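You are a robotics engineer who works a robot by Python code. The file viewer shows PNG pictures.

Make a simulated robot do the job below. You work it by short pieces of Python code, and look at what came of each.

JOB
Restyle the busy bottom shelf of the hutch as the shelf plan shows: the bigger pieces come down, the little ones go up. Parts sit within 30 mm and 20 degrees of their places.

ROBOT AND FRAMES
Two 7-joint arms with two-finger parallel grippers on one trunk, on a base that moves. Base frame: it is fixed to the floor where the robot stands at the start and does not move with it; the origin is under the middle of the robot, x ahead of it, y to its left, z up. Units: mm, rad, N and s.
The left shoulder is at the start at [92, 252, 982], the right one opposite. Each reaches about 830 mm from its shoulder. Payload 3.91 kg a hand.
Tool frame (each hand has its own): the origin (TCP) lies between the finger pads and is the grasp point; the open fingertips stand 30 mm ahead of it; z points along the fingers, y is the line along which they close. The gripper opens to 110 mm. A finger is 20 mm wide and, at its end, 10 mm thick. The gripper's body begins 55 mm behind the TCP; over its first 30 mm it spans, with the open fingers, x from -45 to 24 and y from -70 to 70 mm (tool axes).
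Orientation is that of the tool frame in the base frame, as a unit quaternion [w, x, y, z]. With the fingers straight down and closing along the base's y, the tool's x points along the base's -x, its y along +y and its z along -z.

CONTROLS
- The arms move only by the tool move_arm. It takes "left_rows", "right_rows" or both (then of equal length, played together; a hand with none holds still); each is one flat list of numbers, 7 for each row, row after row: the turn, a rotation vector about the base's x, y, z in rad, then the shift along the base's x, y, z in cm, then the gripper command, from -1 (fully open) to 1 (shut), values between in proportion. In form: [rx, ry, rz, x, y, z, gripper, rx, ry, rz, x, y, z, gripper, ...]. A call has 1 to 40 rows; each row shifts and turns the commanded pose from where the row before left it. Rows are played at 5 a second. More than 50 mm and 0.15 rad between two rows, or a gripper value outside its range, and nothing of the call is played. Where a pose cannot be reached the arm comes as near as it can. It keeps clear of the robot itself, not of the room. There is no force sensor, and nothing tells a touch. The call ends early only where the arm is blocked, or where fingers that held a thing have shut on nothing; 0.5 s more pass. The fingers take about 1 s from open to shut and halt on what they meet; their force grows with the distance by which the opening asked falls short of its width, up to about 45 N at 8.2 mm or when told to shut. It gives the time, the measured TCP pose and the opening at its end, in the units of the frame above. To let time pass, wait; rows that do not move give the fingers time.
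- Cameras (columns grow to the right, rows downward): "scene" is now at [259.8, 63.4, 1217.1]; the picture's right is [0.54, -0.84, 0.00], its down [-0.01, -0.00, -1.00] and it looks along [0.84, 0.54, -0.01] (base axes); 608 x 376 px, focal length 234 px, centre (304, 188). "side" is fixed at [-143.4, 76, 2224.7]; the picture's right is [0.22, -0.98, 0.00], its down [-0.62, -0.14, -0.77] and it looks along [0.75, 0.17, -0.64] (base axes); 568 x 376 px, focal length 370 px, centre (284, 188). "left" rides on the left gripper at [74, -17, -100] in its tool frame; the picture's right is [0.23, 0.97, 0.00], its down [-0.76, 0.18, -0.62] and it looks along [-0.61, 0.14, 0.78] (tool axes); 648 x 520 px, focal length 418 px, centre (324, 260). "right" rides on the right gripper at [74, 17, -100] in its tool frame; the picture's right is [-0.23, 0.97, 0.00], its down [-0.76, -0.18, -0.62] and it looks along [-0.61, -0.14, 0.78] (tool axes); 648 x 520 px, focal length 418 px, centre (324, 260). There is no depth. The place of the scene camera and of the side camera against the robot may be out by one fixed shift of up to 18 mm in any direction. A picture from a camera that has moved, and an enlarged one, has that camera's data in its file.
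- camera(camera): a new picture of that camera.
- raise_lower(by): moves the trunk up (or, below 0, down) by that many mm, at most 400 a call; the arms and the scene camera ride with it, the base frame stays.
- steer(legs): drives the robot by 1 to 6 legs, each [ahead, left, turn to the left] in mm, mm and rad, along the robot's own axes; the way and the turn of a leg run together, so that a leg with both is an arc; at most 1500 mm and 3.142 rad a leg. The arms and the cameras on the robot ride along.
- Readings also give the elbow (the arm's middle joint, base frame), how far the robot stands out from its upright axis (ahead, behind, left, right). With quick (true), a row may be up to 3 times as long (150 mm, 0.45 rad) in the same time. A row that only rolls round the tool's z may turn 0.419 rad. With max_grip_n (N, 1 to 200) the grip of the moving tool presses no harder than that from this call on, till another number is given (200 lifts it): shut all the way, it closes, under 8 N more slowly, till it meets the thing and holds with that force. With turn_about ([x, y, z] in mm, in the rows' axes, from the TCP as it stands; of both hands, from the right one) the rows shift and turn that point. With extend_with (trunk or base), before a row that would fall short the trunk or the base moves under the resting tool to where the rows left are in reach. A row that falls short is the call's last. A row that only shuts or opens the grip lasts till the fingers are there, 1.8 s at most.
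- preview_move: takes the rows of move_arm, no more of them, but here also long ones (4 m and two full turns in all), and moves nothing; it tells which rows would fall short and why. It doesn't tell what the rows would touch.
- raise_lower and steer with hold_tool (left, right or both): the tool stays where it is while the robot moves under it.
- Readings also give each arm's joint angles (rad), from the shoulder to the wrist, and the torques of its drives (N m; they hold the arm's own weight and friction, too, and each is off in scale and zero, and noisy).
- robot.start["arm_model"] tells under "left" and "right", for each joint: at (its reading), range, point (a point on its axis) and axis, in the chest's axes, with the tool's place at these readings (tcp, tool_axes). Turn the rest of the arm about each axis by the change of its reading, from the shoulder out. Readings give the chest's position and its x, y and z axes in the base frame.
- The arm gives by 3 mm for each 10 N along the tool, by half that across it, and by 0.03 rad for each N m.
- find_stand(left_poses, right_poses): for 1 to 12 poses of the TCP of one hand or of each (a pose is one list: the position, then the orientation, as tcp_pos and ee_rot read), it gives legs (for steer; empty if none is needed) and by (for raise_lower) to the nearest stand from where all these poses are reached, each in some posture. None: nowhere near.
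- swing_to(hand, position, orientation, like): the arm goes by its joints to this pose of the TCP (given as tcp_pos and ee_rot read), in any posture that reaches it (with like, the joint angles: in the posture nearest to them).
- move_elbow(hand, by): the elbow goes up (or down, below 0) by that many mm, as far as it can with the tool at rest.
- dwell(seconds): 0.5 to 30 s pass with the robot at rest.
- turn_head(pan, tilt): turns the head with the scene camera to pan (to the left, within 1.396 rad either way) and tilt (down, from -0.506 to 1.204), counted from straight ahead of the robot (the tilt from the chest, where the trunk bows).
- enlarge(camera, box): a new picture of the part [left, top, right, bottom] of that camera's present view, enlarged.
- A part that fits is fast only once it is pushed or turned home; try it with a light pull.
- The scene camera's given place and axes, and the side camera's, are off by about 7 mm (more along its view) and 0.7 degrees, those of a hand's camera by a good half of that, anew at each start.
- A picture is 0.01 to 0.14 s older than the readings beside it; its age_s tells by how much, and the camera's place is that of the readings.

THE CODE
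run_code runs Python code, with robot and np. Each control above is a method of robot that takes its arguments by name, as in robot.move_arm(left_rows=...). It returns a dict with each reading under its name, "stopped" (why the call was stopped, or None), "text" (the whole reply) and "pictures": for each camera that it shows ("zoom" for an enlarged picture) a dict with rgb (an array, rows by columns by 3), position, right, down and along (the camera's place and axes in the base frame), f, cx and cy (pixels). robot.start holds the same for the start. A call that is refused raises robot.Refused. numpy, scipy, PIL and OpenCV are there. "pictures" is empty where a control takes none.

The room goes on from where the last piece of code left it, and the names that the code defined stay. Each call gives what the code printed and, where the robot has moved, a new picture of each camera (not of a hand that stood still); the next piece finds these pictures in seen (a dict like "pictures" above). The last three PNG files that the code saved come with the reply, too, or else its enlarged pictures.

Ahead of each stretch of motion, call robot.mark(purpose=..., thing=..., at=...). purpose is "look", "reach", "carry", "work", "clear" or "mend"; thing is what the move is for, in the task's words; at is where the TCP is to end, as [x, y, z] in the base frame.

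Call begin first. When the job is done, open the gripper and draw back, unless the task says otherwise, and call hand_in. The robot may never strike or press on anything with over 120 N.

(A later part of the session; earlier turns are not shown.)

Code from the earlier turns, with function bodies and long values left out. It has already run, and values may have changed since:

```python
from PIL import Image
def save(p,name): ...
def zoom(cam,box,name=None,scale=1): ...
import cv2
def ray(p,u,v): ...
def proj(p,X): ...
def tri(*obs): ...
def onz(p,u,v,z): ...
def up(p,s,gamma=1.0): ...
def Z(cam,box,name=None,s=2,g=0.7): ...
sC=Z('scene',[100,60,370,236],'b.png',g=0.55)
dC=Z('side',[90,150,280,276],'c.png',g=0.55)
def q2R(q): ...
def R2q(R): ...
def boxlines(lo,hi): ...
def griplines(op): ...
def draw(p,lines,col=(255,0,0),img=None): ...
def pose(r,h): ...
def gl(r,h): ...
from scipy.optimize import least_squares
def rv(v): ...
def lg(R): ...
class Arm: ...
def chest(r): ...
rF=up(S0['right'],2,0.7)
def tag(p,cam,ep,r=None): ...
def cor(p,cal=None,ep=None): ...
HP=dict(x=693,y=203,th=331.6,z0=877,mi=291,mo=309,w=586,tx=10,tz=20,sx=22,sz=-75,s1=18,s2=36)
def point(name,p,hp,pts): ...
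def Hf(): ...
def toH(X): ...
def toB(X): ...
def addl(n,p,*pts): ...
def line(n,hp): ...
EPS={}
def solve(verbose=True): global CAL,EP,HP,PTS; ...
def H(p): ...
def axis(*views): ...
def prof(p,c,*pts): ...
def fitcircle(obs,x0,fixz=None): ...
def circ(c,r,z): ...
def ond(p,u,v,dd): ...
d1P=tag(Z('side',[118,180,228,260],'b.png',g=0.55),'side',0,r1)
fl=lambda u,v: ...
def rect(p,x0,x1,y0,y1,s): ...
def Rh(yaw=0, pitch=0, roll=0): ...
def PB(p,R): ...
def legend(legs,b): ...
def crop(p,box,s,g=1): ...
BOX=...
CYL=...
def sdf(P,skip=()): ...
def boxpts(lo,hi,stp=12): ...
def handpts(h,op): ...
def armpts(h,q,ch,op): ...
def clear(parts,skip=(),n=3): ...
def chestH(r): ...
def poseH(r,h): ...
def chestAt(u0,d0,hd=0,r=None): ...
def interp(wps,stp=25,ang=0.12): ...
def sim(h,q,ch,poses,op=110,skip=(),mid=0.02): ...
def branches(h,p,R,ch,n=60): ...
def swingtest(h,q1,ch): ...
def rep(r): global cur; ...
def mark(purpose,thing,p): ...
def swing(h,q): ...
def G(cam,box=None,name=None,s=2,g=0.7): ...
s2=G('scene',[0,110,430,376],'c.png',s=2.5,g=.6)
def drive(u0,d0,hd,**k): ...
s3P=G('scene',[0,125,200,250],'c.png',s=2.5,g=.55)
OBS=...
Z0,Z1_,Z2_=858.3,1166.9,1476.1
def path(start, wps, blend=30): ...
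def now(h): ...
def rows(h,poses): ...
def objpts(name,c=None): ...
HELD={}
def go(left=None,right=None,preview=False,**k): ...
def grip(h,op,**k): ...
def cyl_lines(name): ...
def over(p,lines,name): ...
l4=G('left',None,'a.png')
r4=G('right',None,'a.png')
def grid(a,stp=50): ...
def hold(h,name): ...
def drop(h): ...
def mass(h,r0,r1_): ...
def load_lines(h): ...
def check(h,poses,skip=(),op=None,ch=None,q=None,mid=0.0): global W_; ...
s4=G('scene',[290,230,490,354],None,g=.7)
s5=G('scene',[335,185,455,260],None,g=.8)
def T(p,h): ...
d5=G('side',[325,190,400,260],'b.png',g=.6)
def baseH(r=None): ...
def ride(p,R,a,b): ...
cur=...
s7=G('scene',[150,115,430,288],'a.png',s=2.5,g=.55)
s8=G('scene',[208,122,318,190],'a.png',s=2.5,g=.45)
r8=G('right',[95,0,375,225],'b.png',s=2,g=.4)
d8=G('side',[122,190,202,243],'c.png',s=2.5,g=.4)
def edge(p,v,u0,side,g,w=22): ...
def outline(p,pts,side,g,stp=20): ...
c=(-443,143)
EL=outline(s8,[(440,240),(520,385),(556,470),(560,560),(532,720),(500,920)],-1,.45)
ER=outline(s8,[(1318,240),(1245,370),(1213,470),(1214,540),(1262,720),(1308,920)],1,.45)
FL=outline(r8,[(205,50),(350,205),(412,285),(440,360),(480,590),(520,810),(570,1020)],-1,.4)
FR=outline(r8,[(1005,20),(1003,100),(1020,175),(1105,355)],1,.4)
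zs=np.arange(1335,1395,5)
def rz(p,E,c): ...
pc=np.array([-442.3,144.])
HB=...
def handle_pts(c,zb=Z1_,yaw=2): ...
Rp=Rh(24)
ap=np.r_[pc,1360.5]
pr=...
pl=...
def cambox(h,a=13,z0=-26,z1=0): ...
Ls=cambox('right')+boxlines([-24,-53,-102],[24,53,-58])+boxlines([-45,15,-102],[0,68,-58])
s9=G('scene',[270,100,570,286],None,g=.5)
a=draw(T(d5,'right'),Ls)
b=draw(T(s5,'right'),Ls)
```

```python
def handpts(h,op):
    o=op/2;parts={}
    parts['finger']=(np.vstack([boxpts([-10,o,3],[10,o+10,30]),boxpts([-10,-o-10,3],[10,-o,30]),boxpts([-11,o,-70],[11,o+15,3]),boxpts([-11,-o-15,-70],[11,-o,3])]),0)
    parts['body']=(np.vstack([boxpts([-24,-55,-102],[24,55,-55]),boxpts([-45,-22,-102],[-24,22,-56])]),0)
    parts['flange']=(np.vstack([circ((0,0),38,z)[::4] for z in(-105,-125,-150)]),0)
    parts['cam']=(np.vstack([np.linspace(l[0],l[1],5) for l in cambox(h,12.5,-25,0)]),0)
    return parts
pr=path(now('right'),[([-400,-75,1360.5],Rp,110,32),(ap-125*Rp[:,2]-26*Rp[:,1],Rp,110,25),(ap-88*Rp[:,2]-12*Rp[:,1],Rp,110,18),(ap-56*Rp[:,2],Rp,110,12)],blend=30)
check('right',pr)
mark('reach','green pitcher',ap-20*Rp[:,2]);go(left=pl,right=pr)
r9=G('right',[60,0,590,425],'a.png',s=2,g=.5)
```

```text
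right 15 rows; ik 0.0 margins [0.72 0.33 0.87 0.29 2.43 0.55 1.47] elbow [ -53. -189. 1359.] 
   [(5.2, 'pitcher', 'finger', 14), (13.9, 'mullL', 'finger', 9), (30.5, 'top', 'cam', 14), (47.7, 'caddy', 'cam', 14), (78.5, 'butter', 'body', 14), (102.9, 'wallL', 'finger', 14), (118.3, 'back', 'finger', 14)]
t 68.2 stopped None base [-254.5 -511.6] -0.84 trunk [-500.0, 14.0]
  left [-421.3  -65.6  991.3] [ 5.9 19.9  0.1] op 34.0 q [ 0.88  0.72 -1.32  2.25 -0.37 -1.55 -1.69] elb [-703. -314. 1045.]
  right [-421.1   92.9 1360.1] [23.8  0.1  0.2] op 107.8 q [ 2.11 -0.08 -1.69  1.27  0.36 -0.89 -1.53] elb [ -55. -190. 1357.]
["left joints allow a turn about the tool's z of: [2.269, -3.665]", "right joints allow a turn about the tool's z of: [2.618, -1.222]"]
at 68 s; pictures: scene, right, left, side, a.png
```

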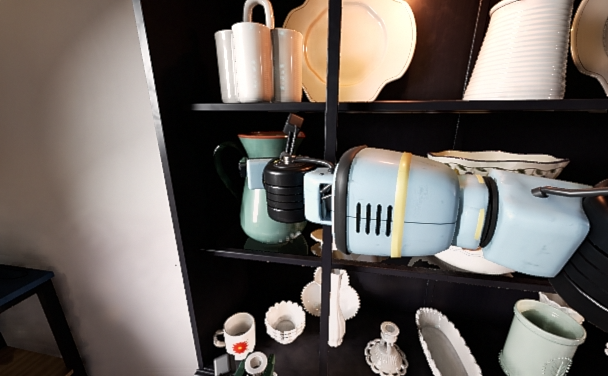

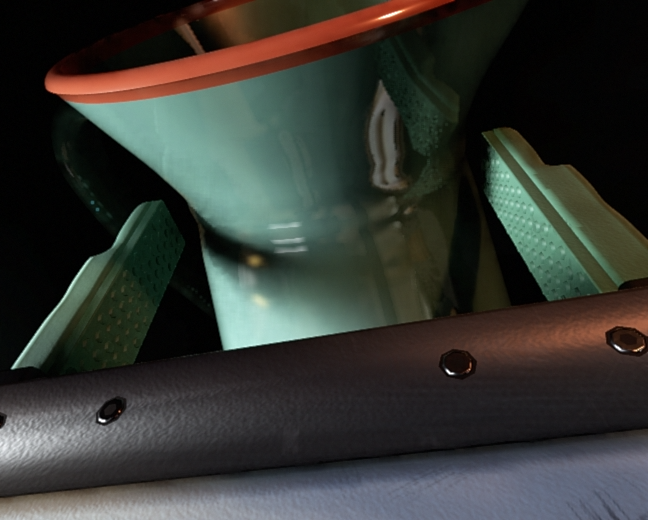

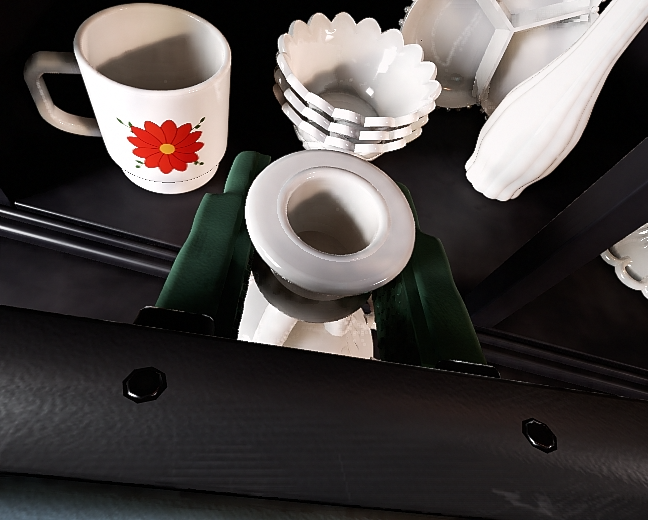

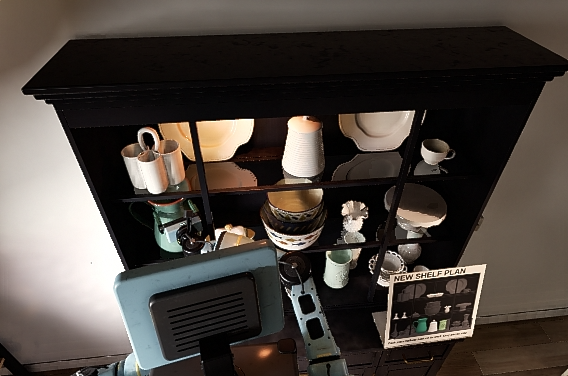

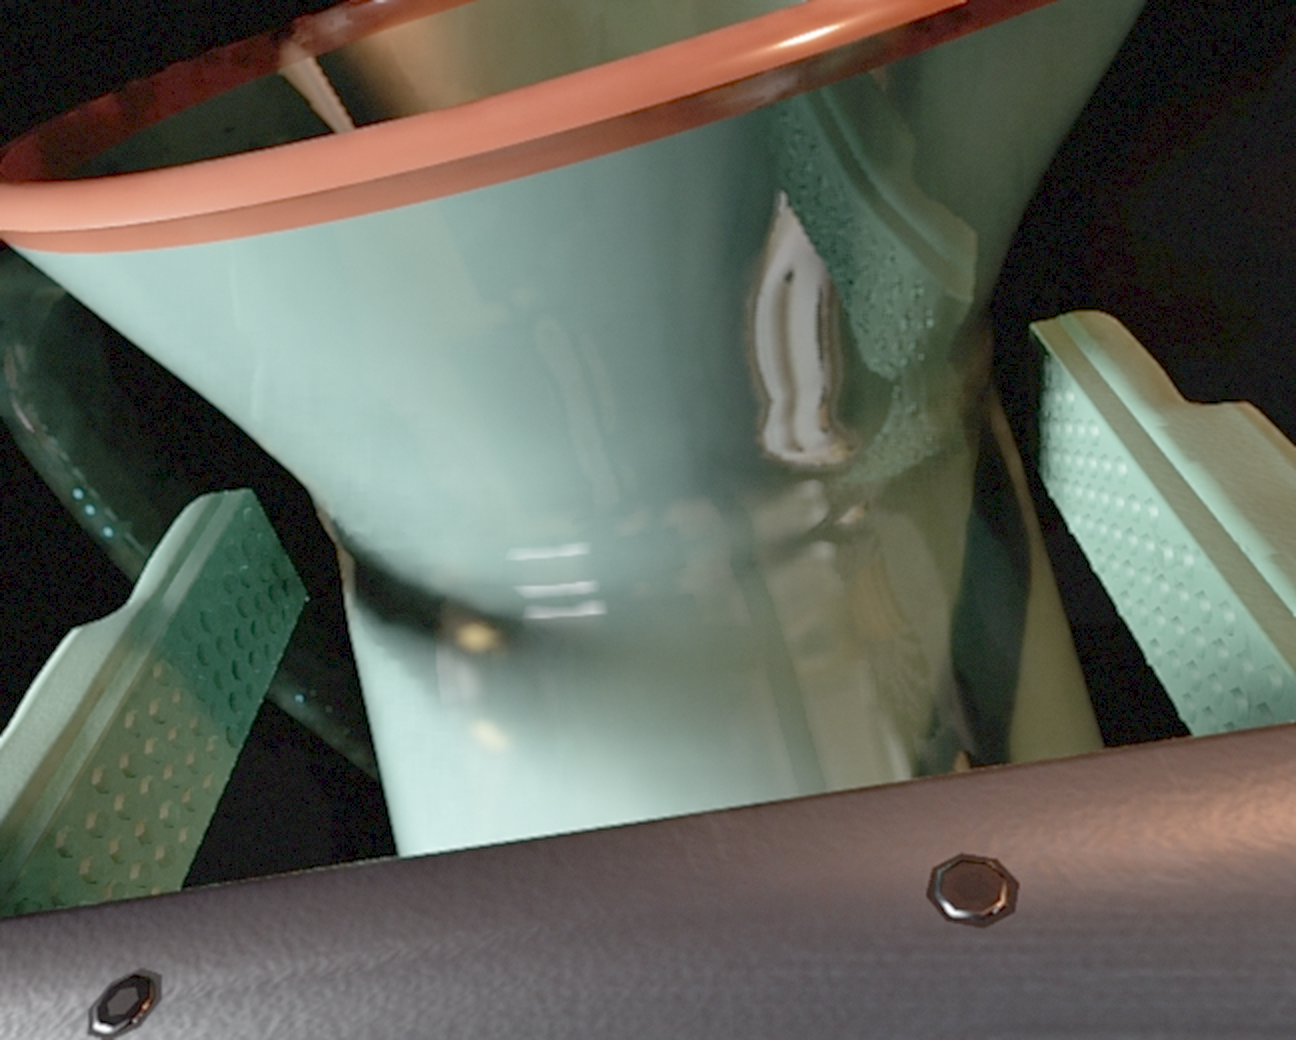

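```python
p0,R0=poseH(cur,'right')
go(right=[(p0,R0,103),(p0,R0,110)],max_grip_n=200)
r9=G('right',[60,0,590,425],None,s=2,g=.5)
GL=outline(r9,[(90,305),(290,470),(335,545),(350,620),(395,845)],-1,.5,15);GR=outline(r9,[(1110,60),(1030,205),(992,300),(995,385),(1035,520),(1098,735)],1,.5,15)
l,r_=rz(r9,GL,pc),rz(r9,GR,pc);print(zs,'\ndia',(r_-l).round(1),'\n off',((r_+l)/2).round(1))
p0,R0=poseH(cur,'right');print('axis in tool',(ap-p0)@R0)
Tq=T(r9,'right')
for u,v in[(251,490),(308,599),(1030,326),(1042,478)]:
    o,d=ray(Tq,u,v);print((o+d*(29.8-o[2])/d[2]).round(2))
a=draw(Tq,griplines(cur['right_opening']))
for u,v in GL+GR:cv2.circle(a,(int(u),int(v)),2,(255,255,0),-1)
Image.fromarray(draw(H(r9),[circ(pc,74,1415)],img=a)).save('a.png')
```

```text
t 69.1 stopped None base [-254.4 -511.6] -0.84 trunk [-500.0, 14.0]
  left [-421.4  -65.7  991.2] [ 5.9 19.9  0.1] op 34.0 q [ 0.88  0.72 -1.32  2.25 -0.37 -1.55 -1.69] elb [-703. -314. 1045.]
  right [-421.2   93.4 1359.9] [23.9 -0.  -0.1] op 109.8 q [ 2.11 -0.08 -1.69  1.27  0.36 -0.89 -1.53] elb [ -55. -190. 1357.]
["right joints allow a turn about the tool's z of: [2.618, -1.222]"]
[1335 1340 1345 1350 1355 1360 1365 1370 1375 1380 1385 1390] 
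dia [118.  115.6 112.5 109.6 106.2 107.8 107.5 112.5 116.  120.  125.1 130.3] 
 off [ 0.2  0.2  0.3  0.3  1.3  0.5 -0.6  0.2  0.1  0.4  0.7  1.1]
axis in tool [ 0.554  1.205 54.772]
[  5.28 -54.04  29.8 ]
[-14.9  -54.41  29.8 ]
[ 4.76 56.37 29.8 ]
[-18.85  58.07  29.8 ]
at 69 s; pictures: scene, side, a.png
```

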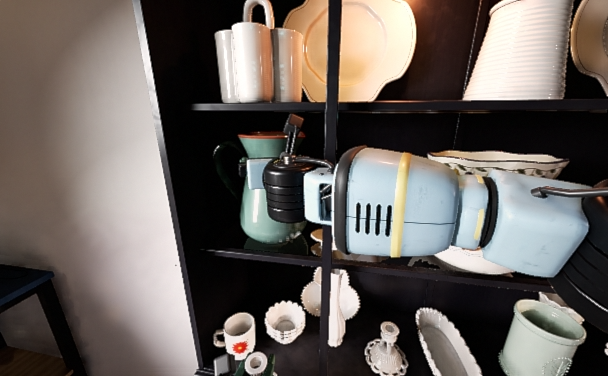

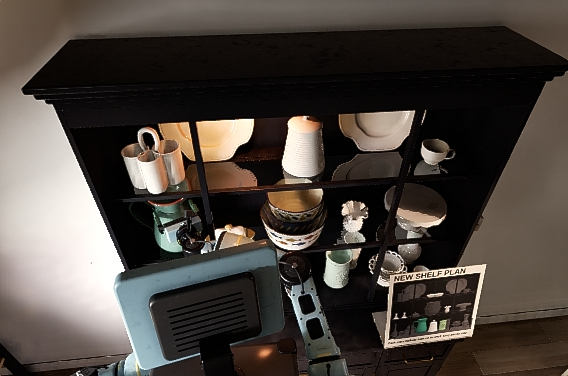

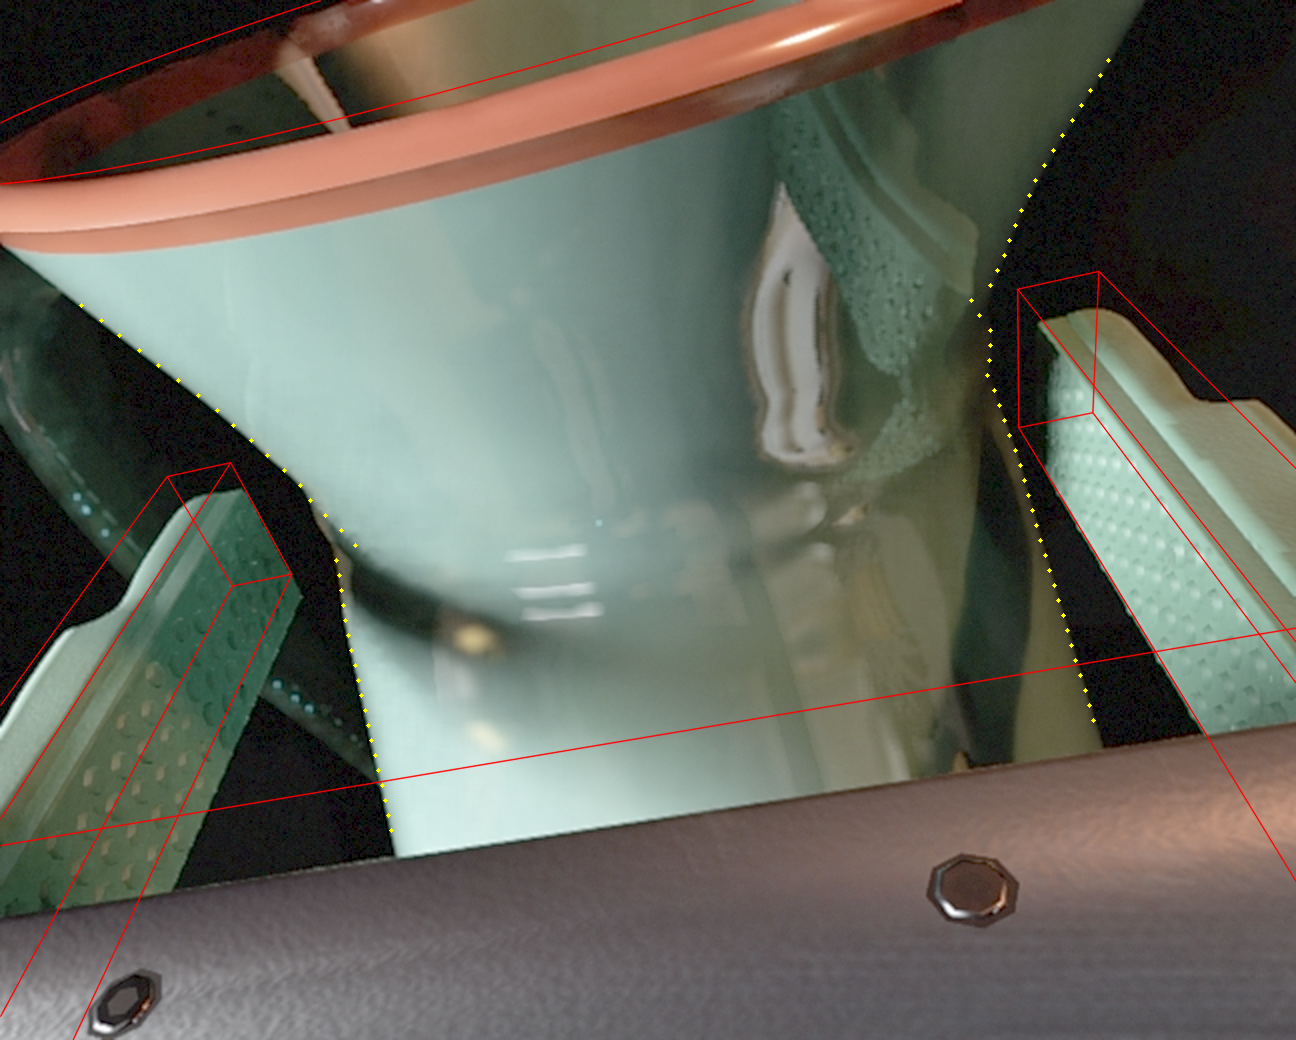

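```python
for nm in 'rF r1A r2 r3 r4 r5 r6 r7 r8 r9 lF l1A l2 l3 l4 l5'.split():
    p=globals()[nm];h=p['cam'];t,R=pose(p['r'],h);Tq=T(p,h)
    print(nm,R.T@(p['position']-t),R.T@p['along'],Tq['position'],Tq['along'],round(p['f'],1),round(p['cx'],1),round(p['cy'],1),p['rgb'].shape)
rr=G('right',None,None,g=.5);Image.fromarray(draw(T(rr,'right'),griplines(110))).save('a.png')
print(proj(T(rr,'right'),[[9.8,-55.9,29.8],[9.8,55.9,29.8]]),proj(T(rF,'right'),[[9.8,-55.9,29.8],[9.8,55.9,29.8]]))
```

```text
rF [  76.2     16.9   -100.053] [-0.606 -0.142  0.783] [ 70.164  18.281 -99.455] [-0.607 -0.143  0.782] 837.0 648.0 520.0 (1040, 1296, 3)
r1A [  74.336   17.751 -101.8  ] [-0.606 -0.142  0.783] [  68.758   19.015 -100.812] [-0.605 -0.143  0.783] 1327.2 268.6 824.4 (1040, 1296, 3)
r2 [ 71.642  16.822 -99.805] [-0.608 -0.141  0.781] [ 66.333  18.346 -98.62 ] [-0.605 -0.141  0.783] 1232.8 836.6 765.8 (1040, 1296, 3)
r3 [  74.162   16.3   -100.335] [-0.608 -0.144  0.781] [ 69.031  18.04  -99.081] [-0.607 -0.144  0.781] 1291.6 475.2 802.2 (1040, 1296, 3)
r4 [  73.099   17.088 -101.035] [-0.605 -0.143  0.783] [  67.516   18.509 -100.039] [-0.605 -0.143  0.783] 837.0 648.0 520.0 (1040, 1296, 3)
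r5 [  73.3     17.83  -100.224] [-0.607 -0.144  0.782] [ 67.721  19.264 -99.231] [-0.607 -0.144  0.782] 837.0 648.0 520.0 (1040, 1296, 3)
r6 [  72.948   18.599 -101.655] [-0.607 -0.14   0.783] [  67.369   20.038 -100.665] [-0.606 -0.141  0.783] 837.0 648.0 520.0 (1040, 1296, 3)
r7 [  72.18    16.15  -100.047] [-0.607 -0.143  0.782] [ 66.599  17.582 -99.054] [-0.606 -0.143  0.782] 837.0 648.0 520.0 (1040, 1296, 3)
r8 [ 72.93   16.743 -99.67 ] [-0.608 -0.141  0.781] [ 67.346  18.173 -98.692] [-0.608 -0.142  0.781] 1934.6 1059.4 1201.8 (1040, 1296, 3)
r9 [  72.147   17.952 -100.823] [-0.608 -0.142  0.781] [ 66.561  19.373 -99.846] [-0.607 -0.143  0.781] 1023.4 645.6 635.8 (1040, 1296, 3)
lF [  73.9  -16.4 -102.5] [-0.607  0.143  0.782] [ 68.188 -14.85  -93.219] [-0.607  0.144  0.781] 837.0 648.0 520.0 (1040, 1296, 3)
l1A [  73.238  -16.954 -101.854] [-0.608  0.14   0.782] [ 67.932 -14.818 -92.558] [-0.607  0.142  0.782] 1808.2 1010.8 520.0 (1040, 1296, 3)
l2 [ 75.645 -17.225 -99.867] [-0.607  0.14   0.782] [ 69.659 -15.854 -91.017] [-0.608  0.141  0.781] 1291.6 722.0 802.2 (1040, 1296, 3)
l3 [ 75.203 -18.424 -99.929] [-0.605  0.143  0.783] [ 69.219 -16.588 -90.974] [-0.606  0.144  0.782] 1084.8 762.0 674.0 (1040, 1296, 3)
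l4 [ 74.459 -17.244 -99.273] [-0.607  0.144  0.782] [ 68.81  -15.621 -90.127] [-0.607  0.145  0.781] 837.0 648.0 520.0 (1040, 1296, 3)
l5 [ 73.168 -18.133 -99.775] [-0.607  0.144  0.782] [ 67.52  -16.518 -90.627] [-0.607  0.144  0.782] 837.0 648.0 520.0 (1040, 1296, 3)
[[303.54  381.07 ]
 [959.281 236.815]] [[319.124 397.492]
 [968.596 260.318]]
at 69 s; pictures: a.png
```

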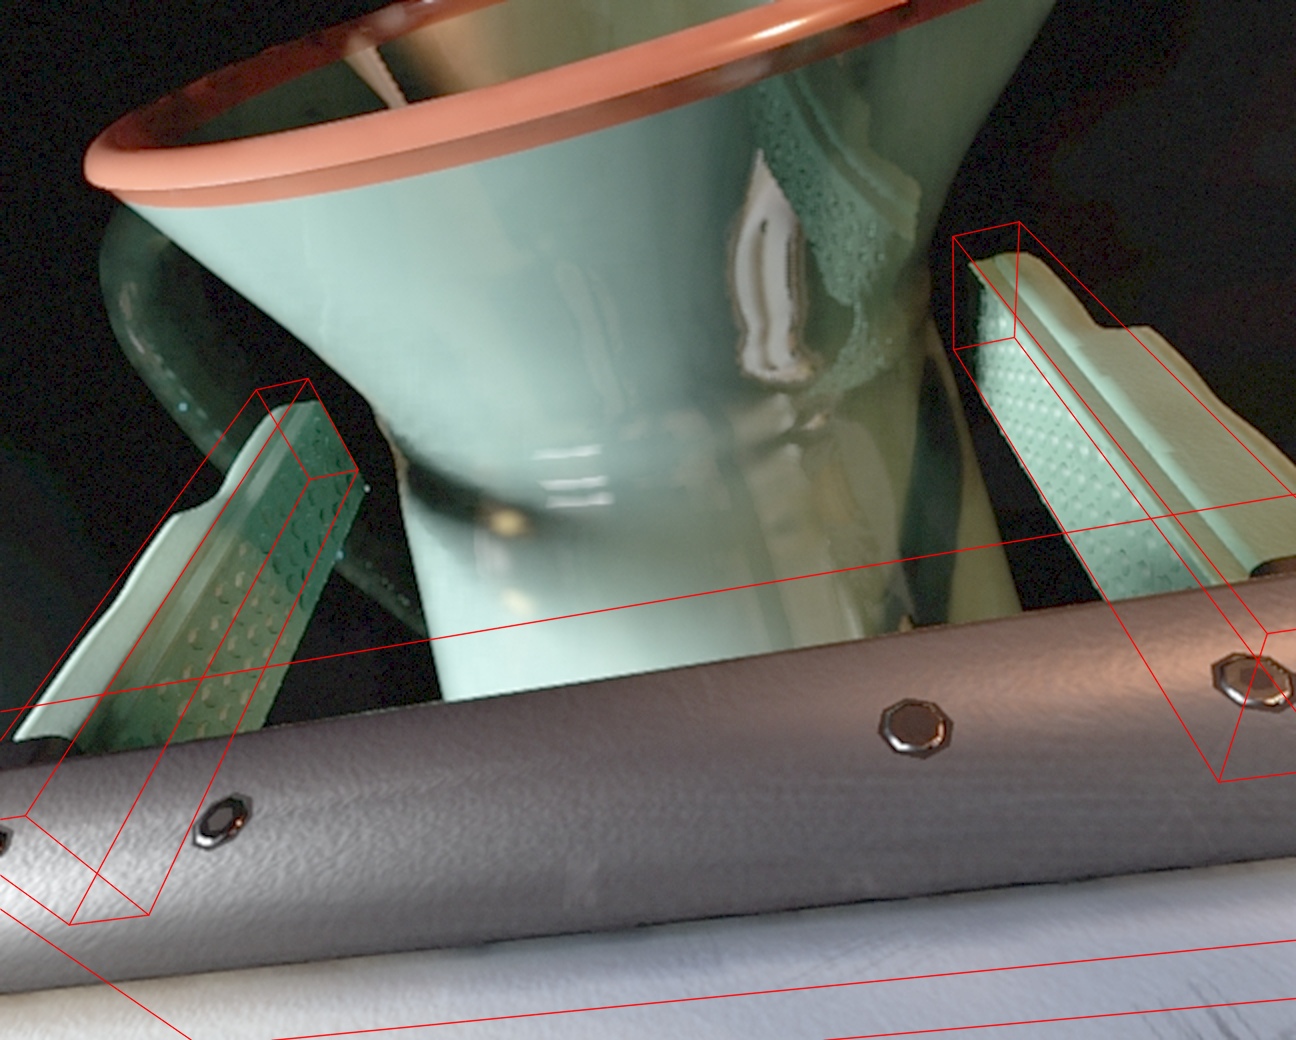

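```python
NOMP={'left':np.array([74.,-17.3,-100.3]),'right':np.array([74.,17.3,-100.3])}
def nomM(h):
    s=1 if h=='right' else -1
    U,_,V=np.linalg.svd(np.array([[-.228*s,.974,0],[-.761,-.178*s,-.624],[-.607,-.142*s,.782]]).T);return U@V
def fuse(p):
    h=p['cam']
    if h not in NOMP or p.get('fused'):return p
    t,R=pose(p['r'],h);M=np.array([p['right'],p['down'],p['along']]).T
    U,_,V=np.linalg.svd(R+M@nomM(h).T);R=U@V;t=(t+p['position']-R@NOMP[h])/2
    r=dict(p['r']);r[h+'_tcp_pos']=t;r[h+'_ee_rot']=R2q(R);p['r']=r;p['position']=t+R@NOMP[h];p['right'],p['down'],p['along']=(R@nomM(h)).T;p['fused']=True;return p
for nm in 'rF rP r1A r2 r3 r4 r5 r6 r7 r8 r9 rr lF l1A l1B l2 l3 l4 l5'.split():fuse(globals()[nm])
_tag=tag
def tag(p,cam,ep,r=None):return fuse(_tag(p,cam,ep,r))
OBS+=[('e1',r4,795,577),('e2',r4,765,367),('#right tip + -',rr,318,401),('#right tip - -',rr,366,488),('#right tip + +',rr,969,264),
('#right s2 -',s7,873,465),('#right s1 -',s7,988,457),('#right s1 +',s7,1251,440),('#right tip + +',s7,1167,367)]
addl('mLl',s7,(950,50));addl('mLl',r8,(1047,10),(1255,1030))
for o in OBS:EPS[(o[1]['cam'],o[1]['ep'])]=[.8]*3+[1.2]*3
solve()
for p in(rr,l4):print(T(p,p['cam'])['position'])
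def TC(p):
    q=dict(p);q['ep']='own';return T(q,p['cam'])
Tq=TC(rr)
for u,v in[(318,401),(366,488),(969,264),(968,371)]:
    o,d=ray(Tq,u,v);print((o+d*(HP['tz']-o[2])/d[2]).round(2))
for p,a,b in((s8,EL,ER),(r8,FL,FR),(r9,GL,GR)):
    l,r_=rz(p,a,pc),rz(p,b,pc);print('dia',(r_-l).round(1),'\n off',((r_+l)/2).round(1))
p0,R0=poseH(r9['r'],'right');print('axis in tool',(ap-p0)@R0,p0,poseH(cur,'right')[0])
```

```text
rms 0.6109552835542746
{'scene': array([ 1.833, 16.241, -4.23 ,  2.794,  7.293,  2.395]), 'side': array([-2.259,  5.824,  2.51 , -2.358, -1.018, -7.361]), 'left': array([ 1.369,  1.162,  8.874,  3.143, -0.871,  2.165]), 'right': array([ 1.708,  1.79 ,  2.388, -0.853,  0.041, -4.835])}
{'x': 697.4, 'y': 201.1, 'th': 341.0, 'z0': 859.9, 'mi': 291.0, 'mo': 308.6, 'w': 592.4, 'tx': 9.8, 'tz': 29.2, 'sx': 23.0, 'sz': -65.0, 's1': 25.3, 's2': 46.1, 'ty': 1.0, 'ds': 45.7, 'z1': 1168.1, 'z2': 1477.3, 't': 14.6}
@wl left 1 [0.538 2.561]
#left tip + + scene 0 [-2.066  1.116]
@wl scene 18.7 [ 0.784 -2.809]
mRr side (610, 745) 3.64155528154568
b2 scene (10, 257) 3.7137849023346834
b2 scene (990, 145) 4.465247726264855
t1 side (350, 684) 2.8622521934860425
b1 right (840, 456) 4.560153141827149
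[ 70.798  18.305 -99.549]
[ 68.038 -14.499 -94.088]
[  9.85 -56.07  29.21]
[ -9.79 -55.99  29.21]
[ 9.83 55.95 29.21]
[-9.61 55.95 29.21]
dia [118.1 115.7 113.1 110.5 108.2 108.  107.6 108.5 111.5 115.3 119.6 123.7] 
 off [ 0.2  0.2  0.1  0.   0.1  0.1  0.1  0.1 -0.   0.1  0.3  0.1]
dia [118.1 115.9 113.  110.2 108.1 107.4 107.2 107.6 109.7 114.3 116.3 118.4] 
 off [ 0.1  0.2  0.2  0.1  0.1  0.   0.1 -0.  -0.5 -0.1 -1.  -2.1]
dia [118.9 116.5 114.  110.8 104.6 105.8 106.6 108.4 112.5 116.1 120.4 125.5] 
 off [ 0.1  0.1  0.1  0.1  1.7  0.9 -0.2 -0.4 -0.1 -0.1  0.1  0.5]
axis in tool [ 1.545  0.381 53.778] [-420.918   94.654 1358.95 ] [-421.336   94.772 1359.9  ]
at 69 s; pictures: none, as the robot has not moved
```

```python
Z0,Z1_,Z2_=HP['z0'],HP['z1'],HP['z2']
p0,R0=poseH(cur,'right')
go(right=path(now('right'),[(p0+R0@[3.2,0.45,13],R0,110,7)]))
r10=G('right',[60,0,590,425],'a.png',s=2,g=.45)
p0,R0=poseH(r10['r'],'right');print('axis in tool',(np.r_[pc,1362.3]-p0)@R0)
```

```text
t 70.0 stopped None base [-254.1 -510.2] -0.8 trunk [-500.0, 14.0]
  left [-421.4  -64.4  991.2] [ 5.9 19.9  0.1] op 34.0 q [ 0.88  0.72 -1.32  2.25 -0.37 -1.55 -1.69] elb [-703. -313. 1045.]
  right [-424.1  106.1 1363.8] [23.9  0.1  0.2] op 109.8 q [ 2.11 -0.11 -1.69  1.19  0.37 -0.85 -1.56] elb [ -68. -185. 1356.]
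["right joints allow a turn about the tool's z of: [2.618, -1.047]"]
axis in tool [-0.859 -0.568 41.657]
at 70 s; pictures: scene, right, side, a.png
```

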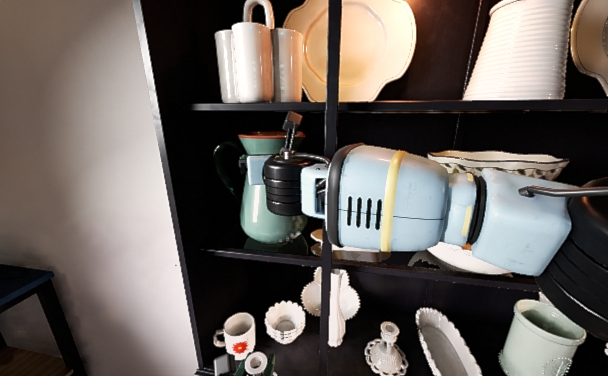

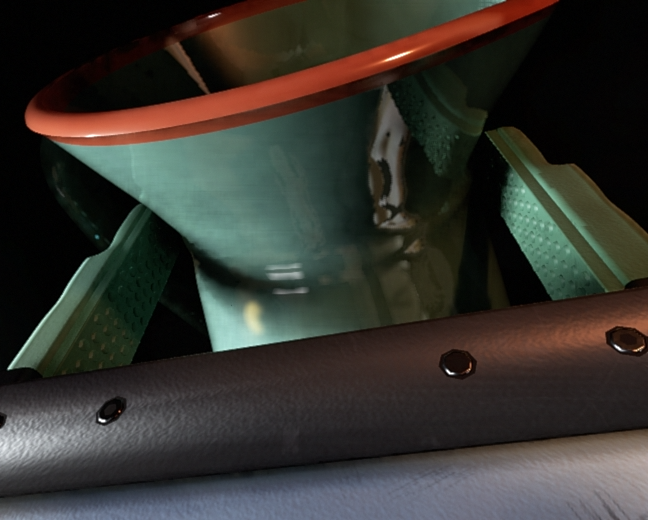

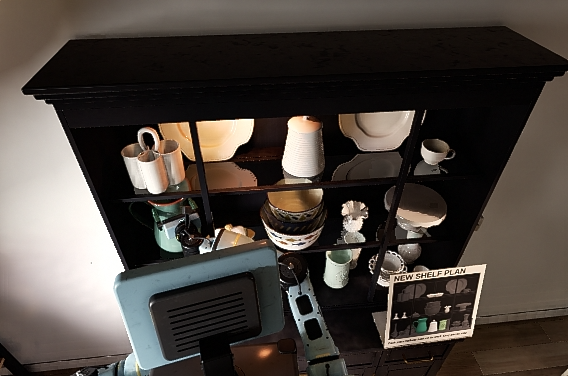

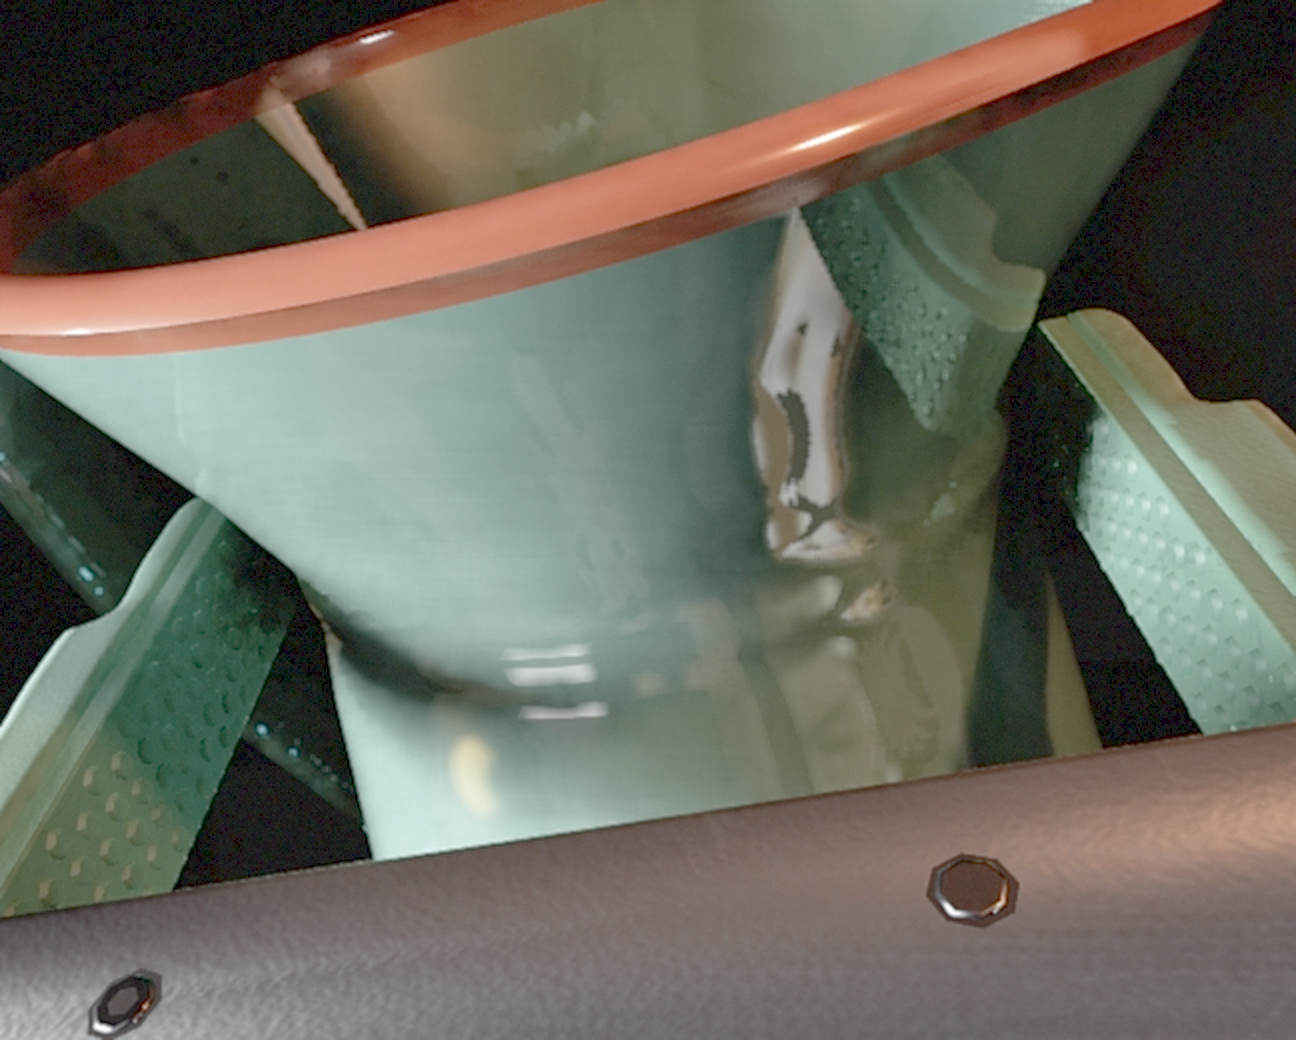

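```python
zz=np.arange(1300,1408,1.);a=prof(s8,pc,*EL)[::-1];PRr=-np.interp(zz,a[:,1],a[:,0])
def sil_res(p,E,c,dz):
    out=[]
    for u,v in E:
        o,d=ray(p,u,v);s=np.linspace(60,320,400);X=o+s[:,None]*d
        out.append((np.hypot(X[:,0]-c[0],X[:,1]-c[1])-np.interp(X[:,2]-dz,zz,PRr)).min())
    return np.array(out)
def fitneck(p,E):
    q=dict(p);q['ep']='own';Hq=H(q);p0,R0=poseH(p['r'],'right')
    s=least_squares(lambda x:np.r_[sil_res(Hq,E,x[:2],x[2])/.3,(x[:2]-pc)/3,x[2]/3],np.r_[pc,0],loss='soft_l1')
    print(s.x,'tool',(np.r_[s.x[:2],1362.3+s.x[2]]-p0)@R0,'res',(s.fun[:-3]*.3).std())
E10=outline(r10,[(60,398),(190,488),(290,572)],-1,.45,15)+outline(r10,[(335,690),(370,850)],-1,.45,15)+outline(r10,[(1075,235),(1035,315),(1005,380)],1,.45,15)+outline(r10,[(1056,600),(1098,738)],1,.45,15)
fitneck(r10,E10);fitneck(r9,GL+GR[6:])
```

```text
[-442.169  144.338   -0.476] tool [-1.334 -0.31  41.914] res 0.31032060215086604
[-442.42   144.417   -0.693] tool [ 2.651  0.44  54.208] res 0.8076217584933846
at 70 s; pictures: none, as the robot has not moved
```

```python
sref=G('scene',[200,120,340,260],None,g=.5)
p0,R0=poseH(cur,'right')
go(right=path(now('right'),[(p0+R0@[-1.0,-0.3,4],R0,110,5),(p0+R0@[-1.0,-0.3,23],R0,110,5)],blend=1));print(cur['right_joint torques'])
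r11=G('right',None,'a.png',s=2,g=.45)
snow=G('scene',[200,120,340,260],None,g=.5)
def cmp(a,b,name):
    x=a['rgb'].mean(2);y=b['rgb'].mean(2);Image.fromarray(np.dstack([x,y,y]).astype(np.uint8)).save(name)
cmp(sref,snow,'b.png')
```

```text
t 71.4 stopped None base [-254.1 -510.2] -0.8 trunk [-500.0, 14.0]
  left [-421.4  -64.8  991.4] [ 5.8 20.  -0. ] op 34.0 q [ 0.88  0.72 -1.32  2.25 -0.37 -1.55 -1.69] elb [-703. -313. 1045.]
  right [-436.3  126.2 1362.3] [24.   0.1  0. ] op 109.8 q [ 2.09 -0.17 -1.7   1.04  0.39 -0.76 -1.59] elb [ -84. -191. 1347.]
["right joints allow a turn about the tool's z of: [2.269, -0.873]"]
[20.17, 4.08, 5.42, -5.25, -1.24, -0.04, -0.04]
at 71 s; pictures: scene, right, side, a.png, b.png
```

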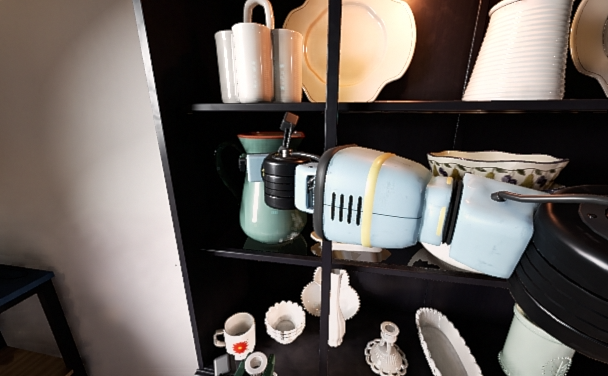

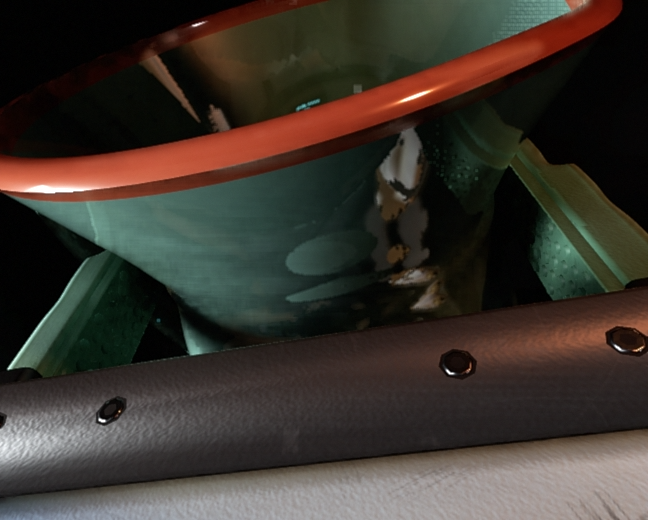

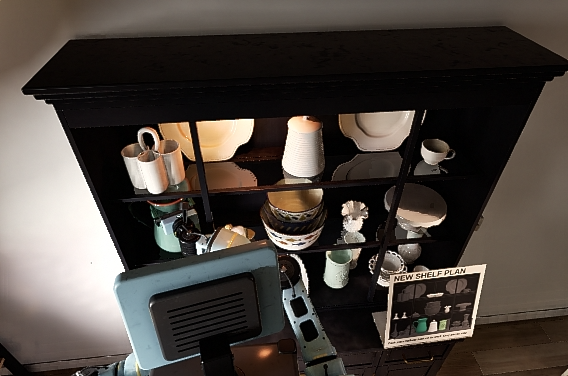

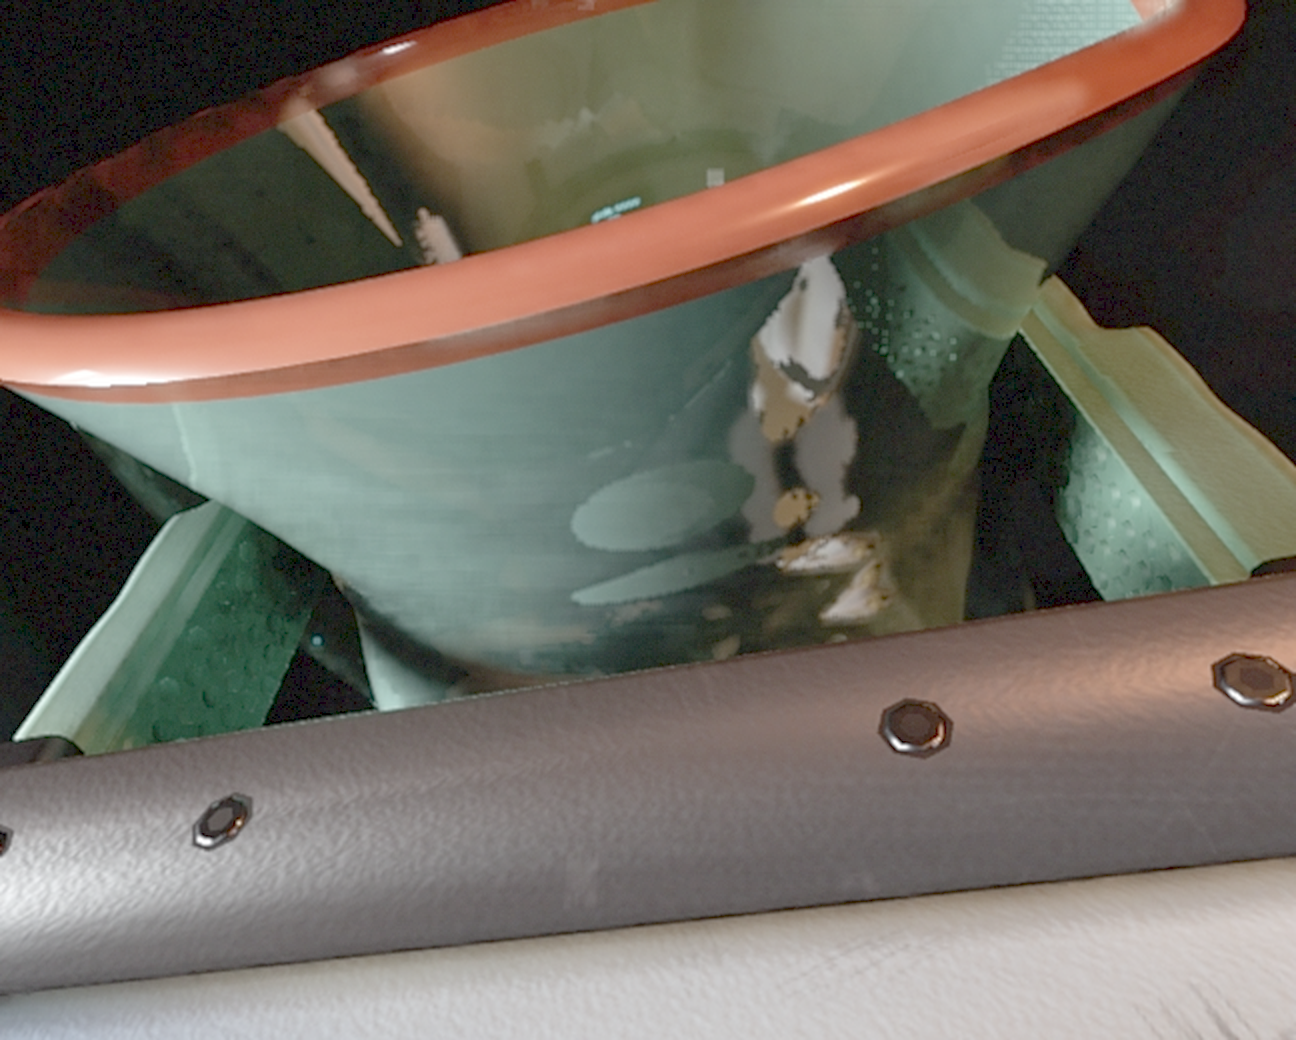

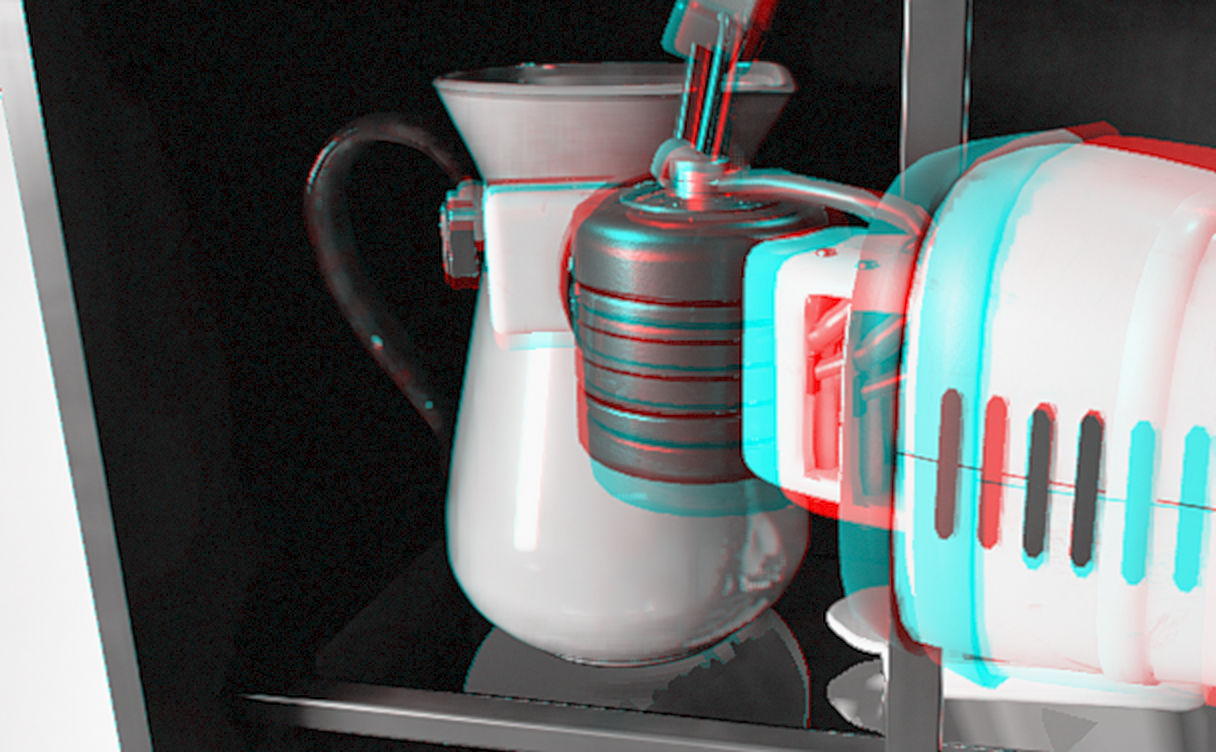

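```python
E11=outline(r11,[(50,412),(190,490)],-1,.45,10)+[(270,535),(325,568),(360,620),(372,700),(1160,115),(1110,185),(1055,268),(1012,340),(992,378)]
fitneck(r11,E11)
grip('right',0,max_grip_n=200);print(cur['right_joint torques'])
r12=G('right',None,None,s=2,g=.45);cmp(r11,r12,'a.png')
```

```text
[-443.904  144.634   -1.189] tool [-0.684  0.174 19.858] res 0.4929183757942647
t 72.0 stopped None base [-254.2 -510.2] -0.8 trunk [-500.0, 14.0]
  left [-421.4  -64.8  991.3] [ 5.9 19.9  0.1] op 34.0 q [ 0.88  0.72 -1.32  2.25 -0.37 -1.55 -1.69] elb [-703. -313. 1045.]
  right [-436.5  126.4 1362.1] [24.   0.2  0.2] op 109.2 q [ 2.09 -0.17 -1.7   1.04  0.39 -0.76 -1.59] elb [ -84. -191. 1347.]
["right joints allow a turn about the tool's z of: [2.269, -0.873]"]
[20.06, 4.87, 5.46, -6.09, -1.2, -0.25, -0.14]
at 72 s; pictures: scene, right, side, a.png
```

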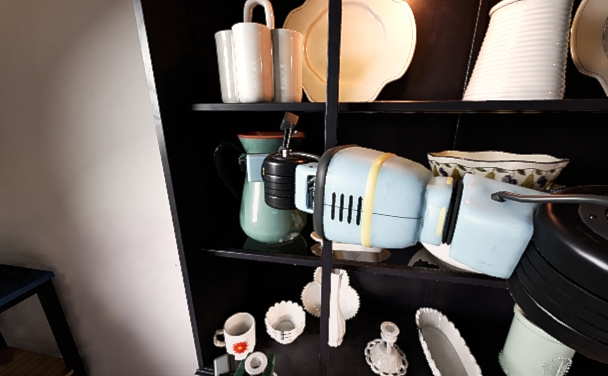

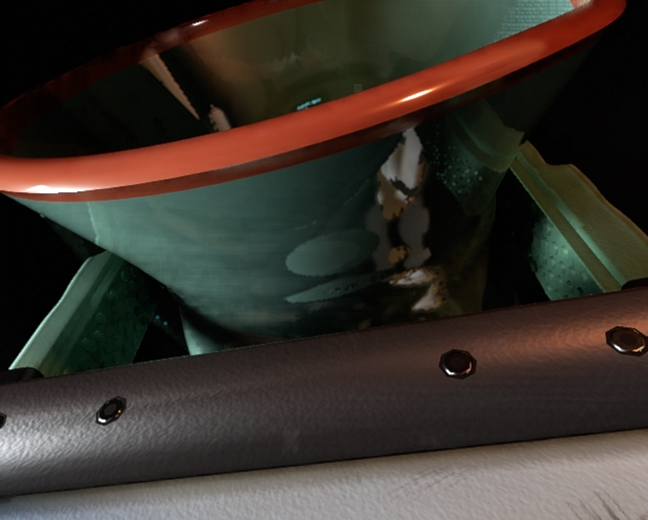

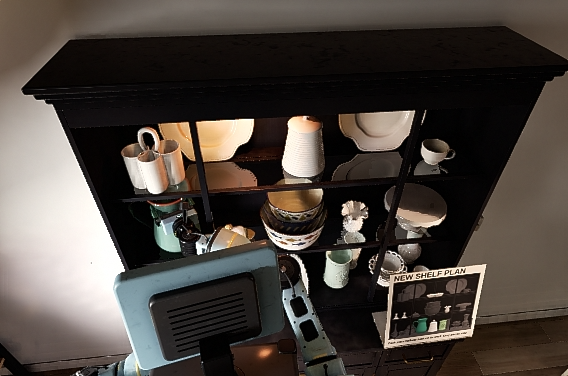

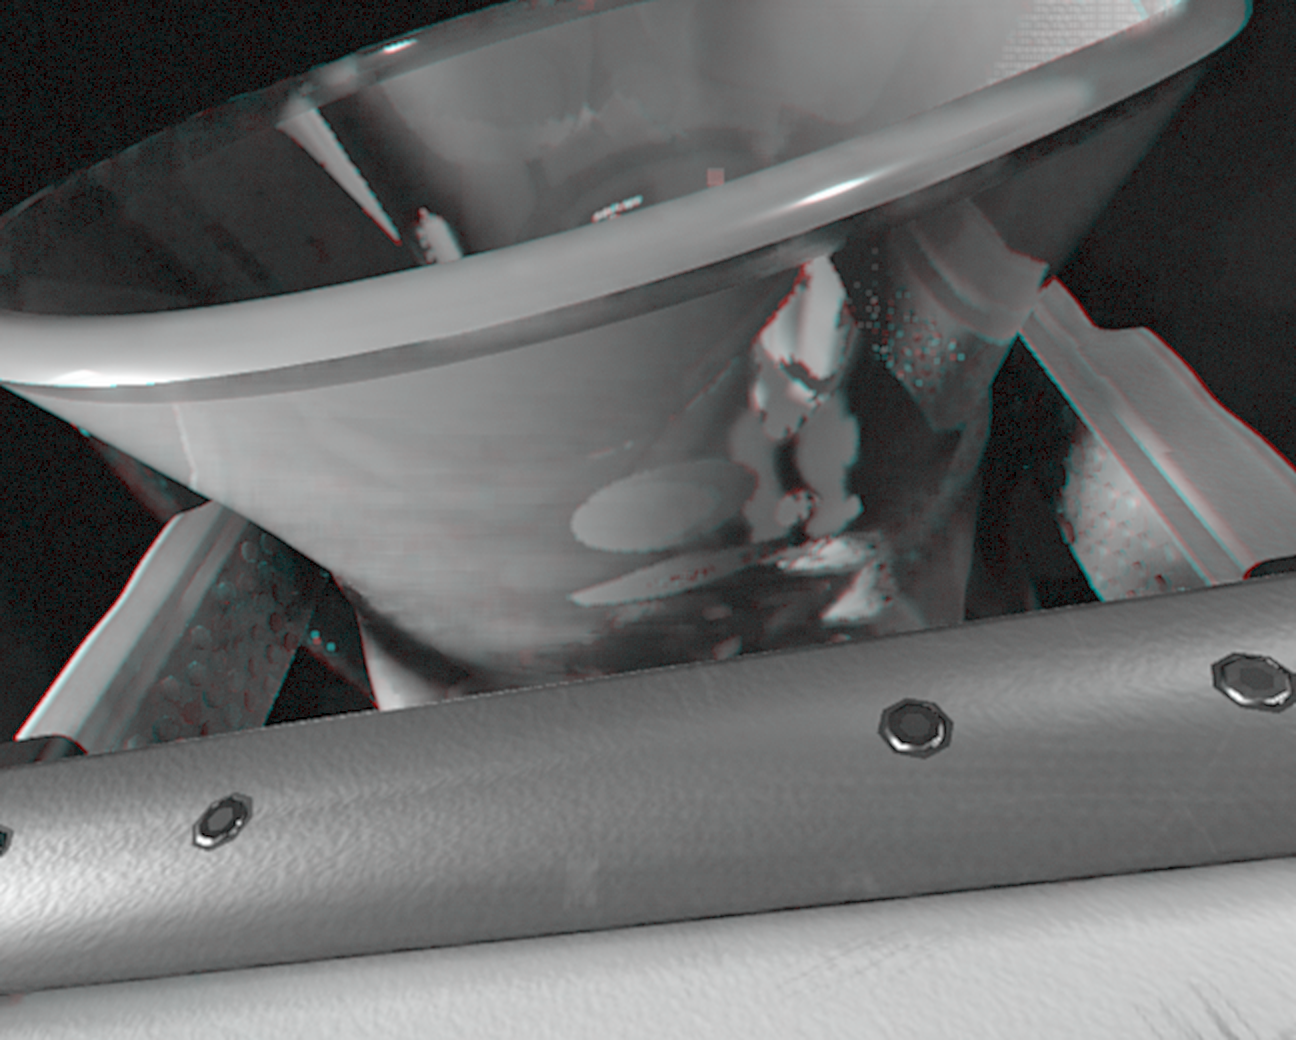

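```python
BOX['bottom']=([-615,-15,835],[630,300,Z0]);BOX['mid']=([-594,45,Z1_-15.5],[610,300,Z1_]);BOX['top']=([-594,45,Z2_-15.5],[610,300,Z2_]);BOX['wallL']=([-613,0,835],[-592.4,300,1760]);BOX['mullL']=([-309,0,855],[-291,20,1760]);BOX['mullR']=([291,0,855],[309,20,1760])
p0,R0=poseH(cur,'right');pc2=(p0+R0@[0,0,19.5])[:2]
CYL['pitcher']=(pc2[0],pc2[1],[(z+1.2,r_) for z,r_ in CYL['pitcher'][2]]);hold('right','pitcher')
HANDLE=(handle_pts(pc2,Z1_+1.2)-p0)@R0;HELD['right']=np.vstack([HELD['right'],HANDLE]);Rp=R0
pr=path(now('right'),[(p0+[0,-1,8],R0,0,5),(p0+[5,-14,13],R0,0,7)],blend=4);check('right',pr,op=109)
mark('carry','green pitcher',[-116,112,1054]);go(right=pr);print(cur['right_joint torques'])
r13=G('right',None,None,s=2,g=.45);cmp(r12,r13,'a.png')
def pit_lines():
    g=poseH(cur,'right');Hh=HANDLE@g[1].T+g[0];L=load_lines('right');return [L[0],L[3],L[-1],Hh[0:39:3],Hh[2:39:3]]
s10=G('scene',[200,120,340,260],None,g=.5);over(s10,pit_lines(),'b.png')
```

```text
right 5 rows; ik 0.0001 margins [0.85 0.23 0.87 1.   2.45 1.2  1.4 ] elbow [ -74. -191. 1359.] 
   [(3.1, 'wallL', 'load', 0), (3.6, 'top', 'cam', 1), (3.8, 'mid', 'load', 0), (9.0, 'butter', 'load', 4), (19.4, 'caddy', 'cam', 1), (23.7, 'mullL', 'fore', 0), (38.8, 'back', 'load', 0)]
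t 73.5 stopped None base [-254.1 -510.2] -0.8 trunk [-500.0, 14.0]
  left [-422.4  -61.7  990.4] [ 5.8 19.9  0.1] op 34.0 q [ 0.88  0.72 -1.31  2.25 -0.37 -1.55 -1.69] elb [-703. -313. 1045.]
  right [-430.6  112.6 1374.9] [24.   0.1 -0. ] op 109.2 q [ 2.12 -0.13 -1.68  1.12  0.41 -0.81 -1.6 ] elb [ -72. -192. 1362.]
["right joints allow a turn about the tool's z of: [2.443, -0.873]"]
[28.27, 5.34, 10.24, -7.81, -3.76, 0.13, 0.05]
at 73 s; pictures: scene, right, side, a.png, b.png
```

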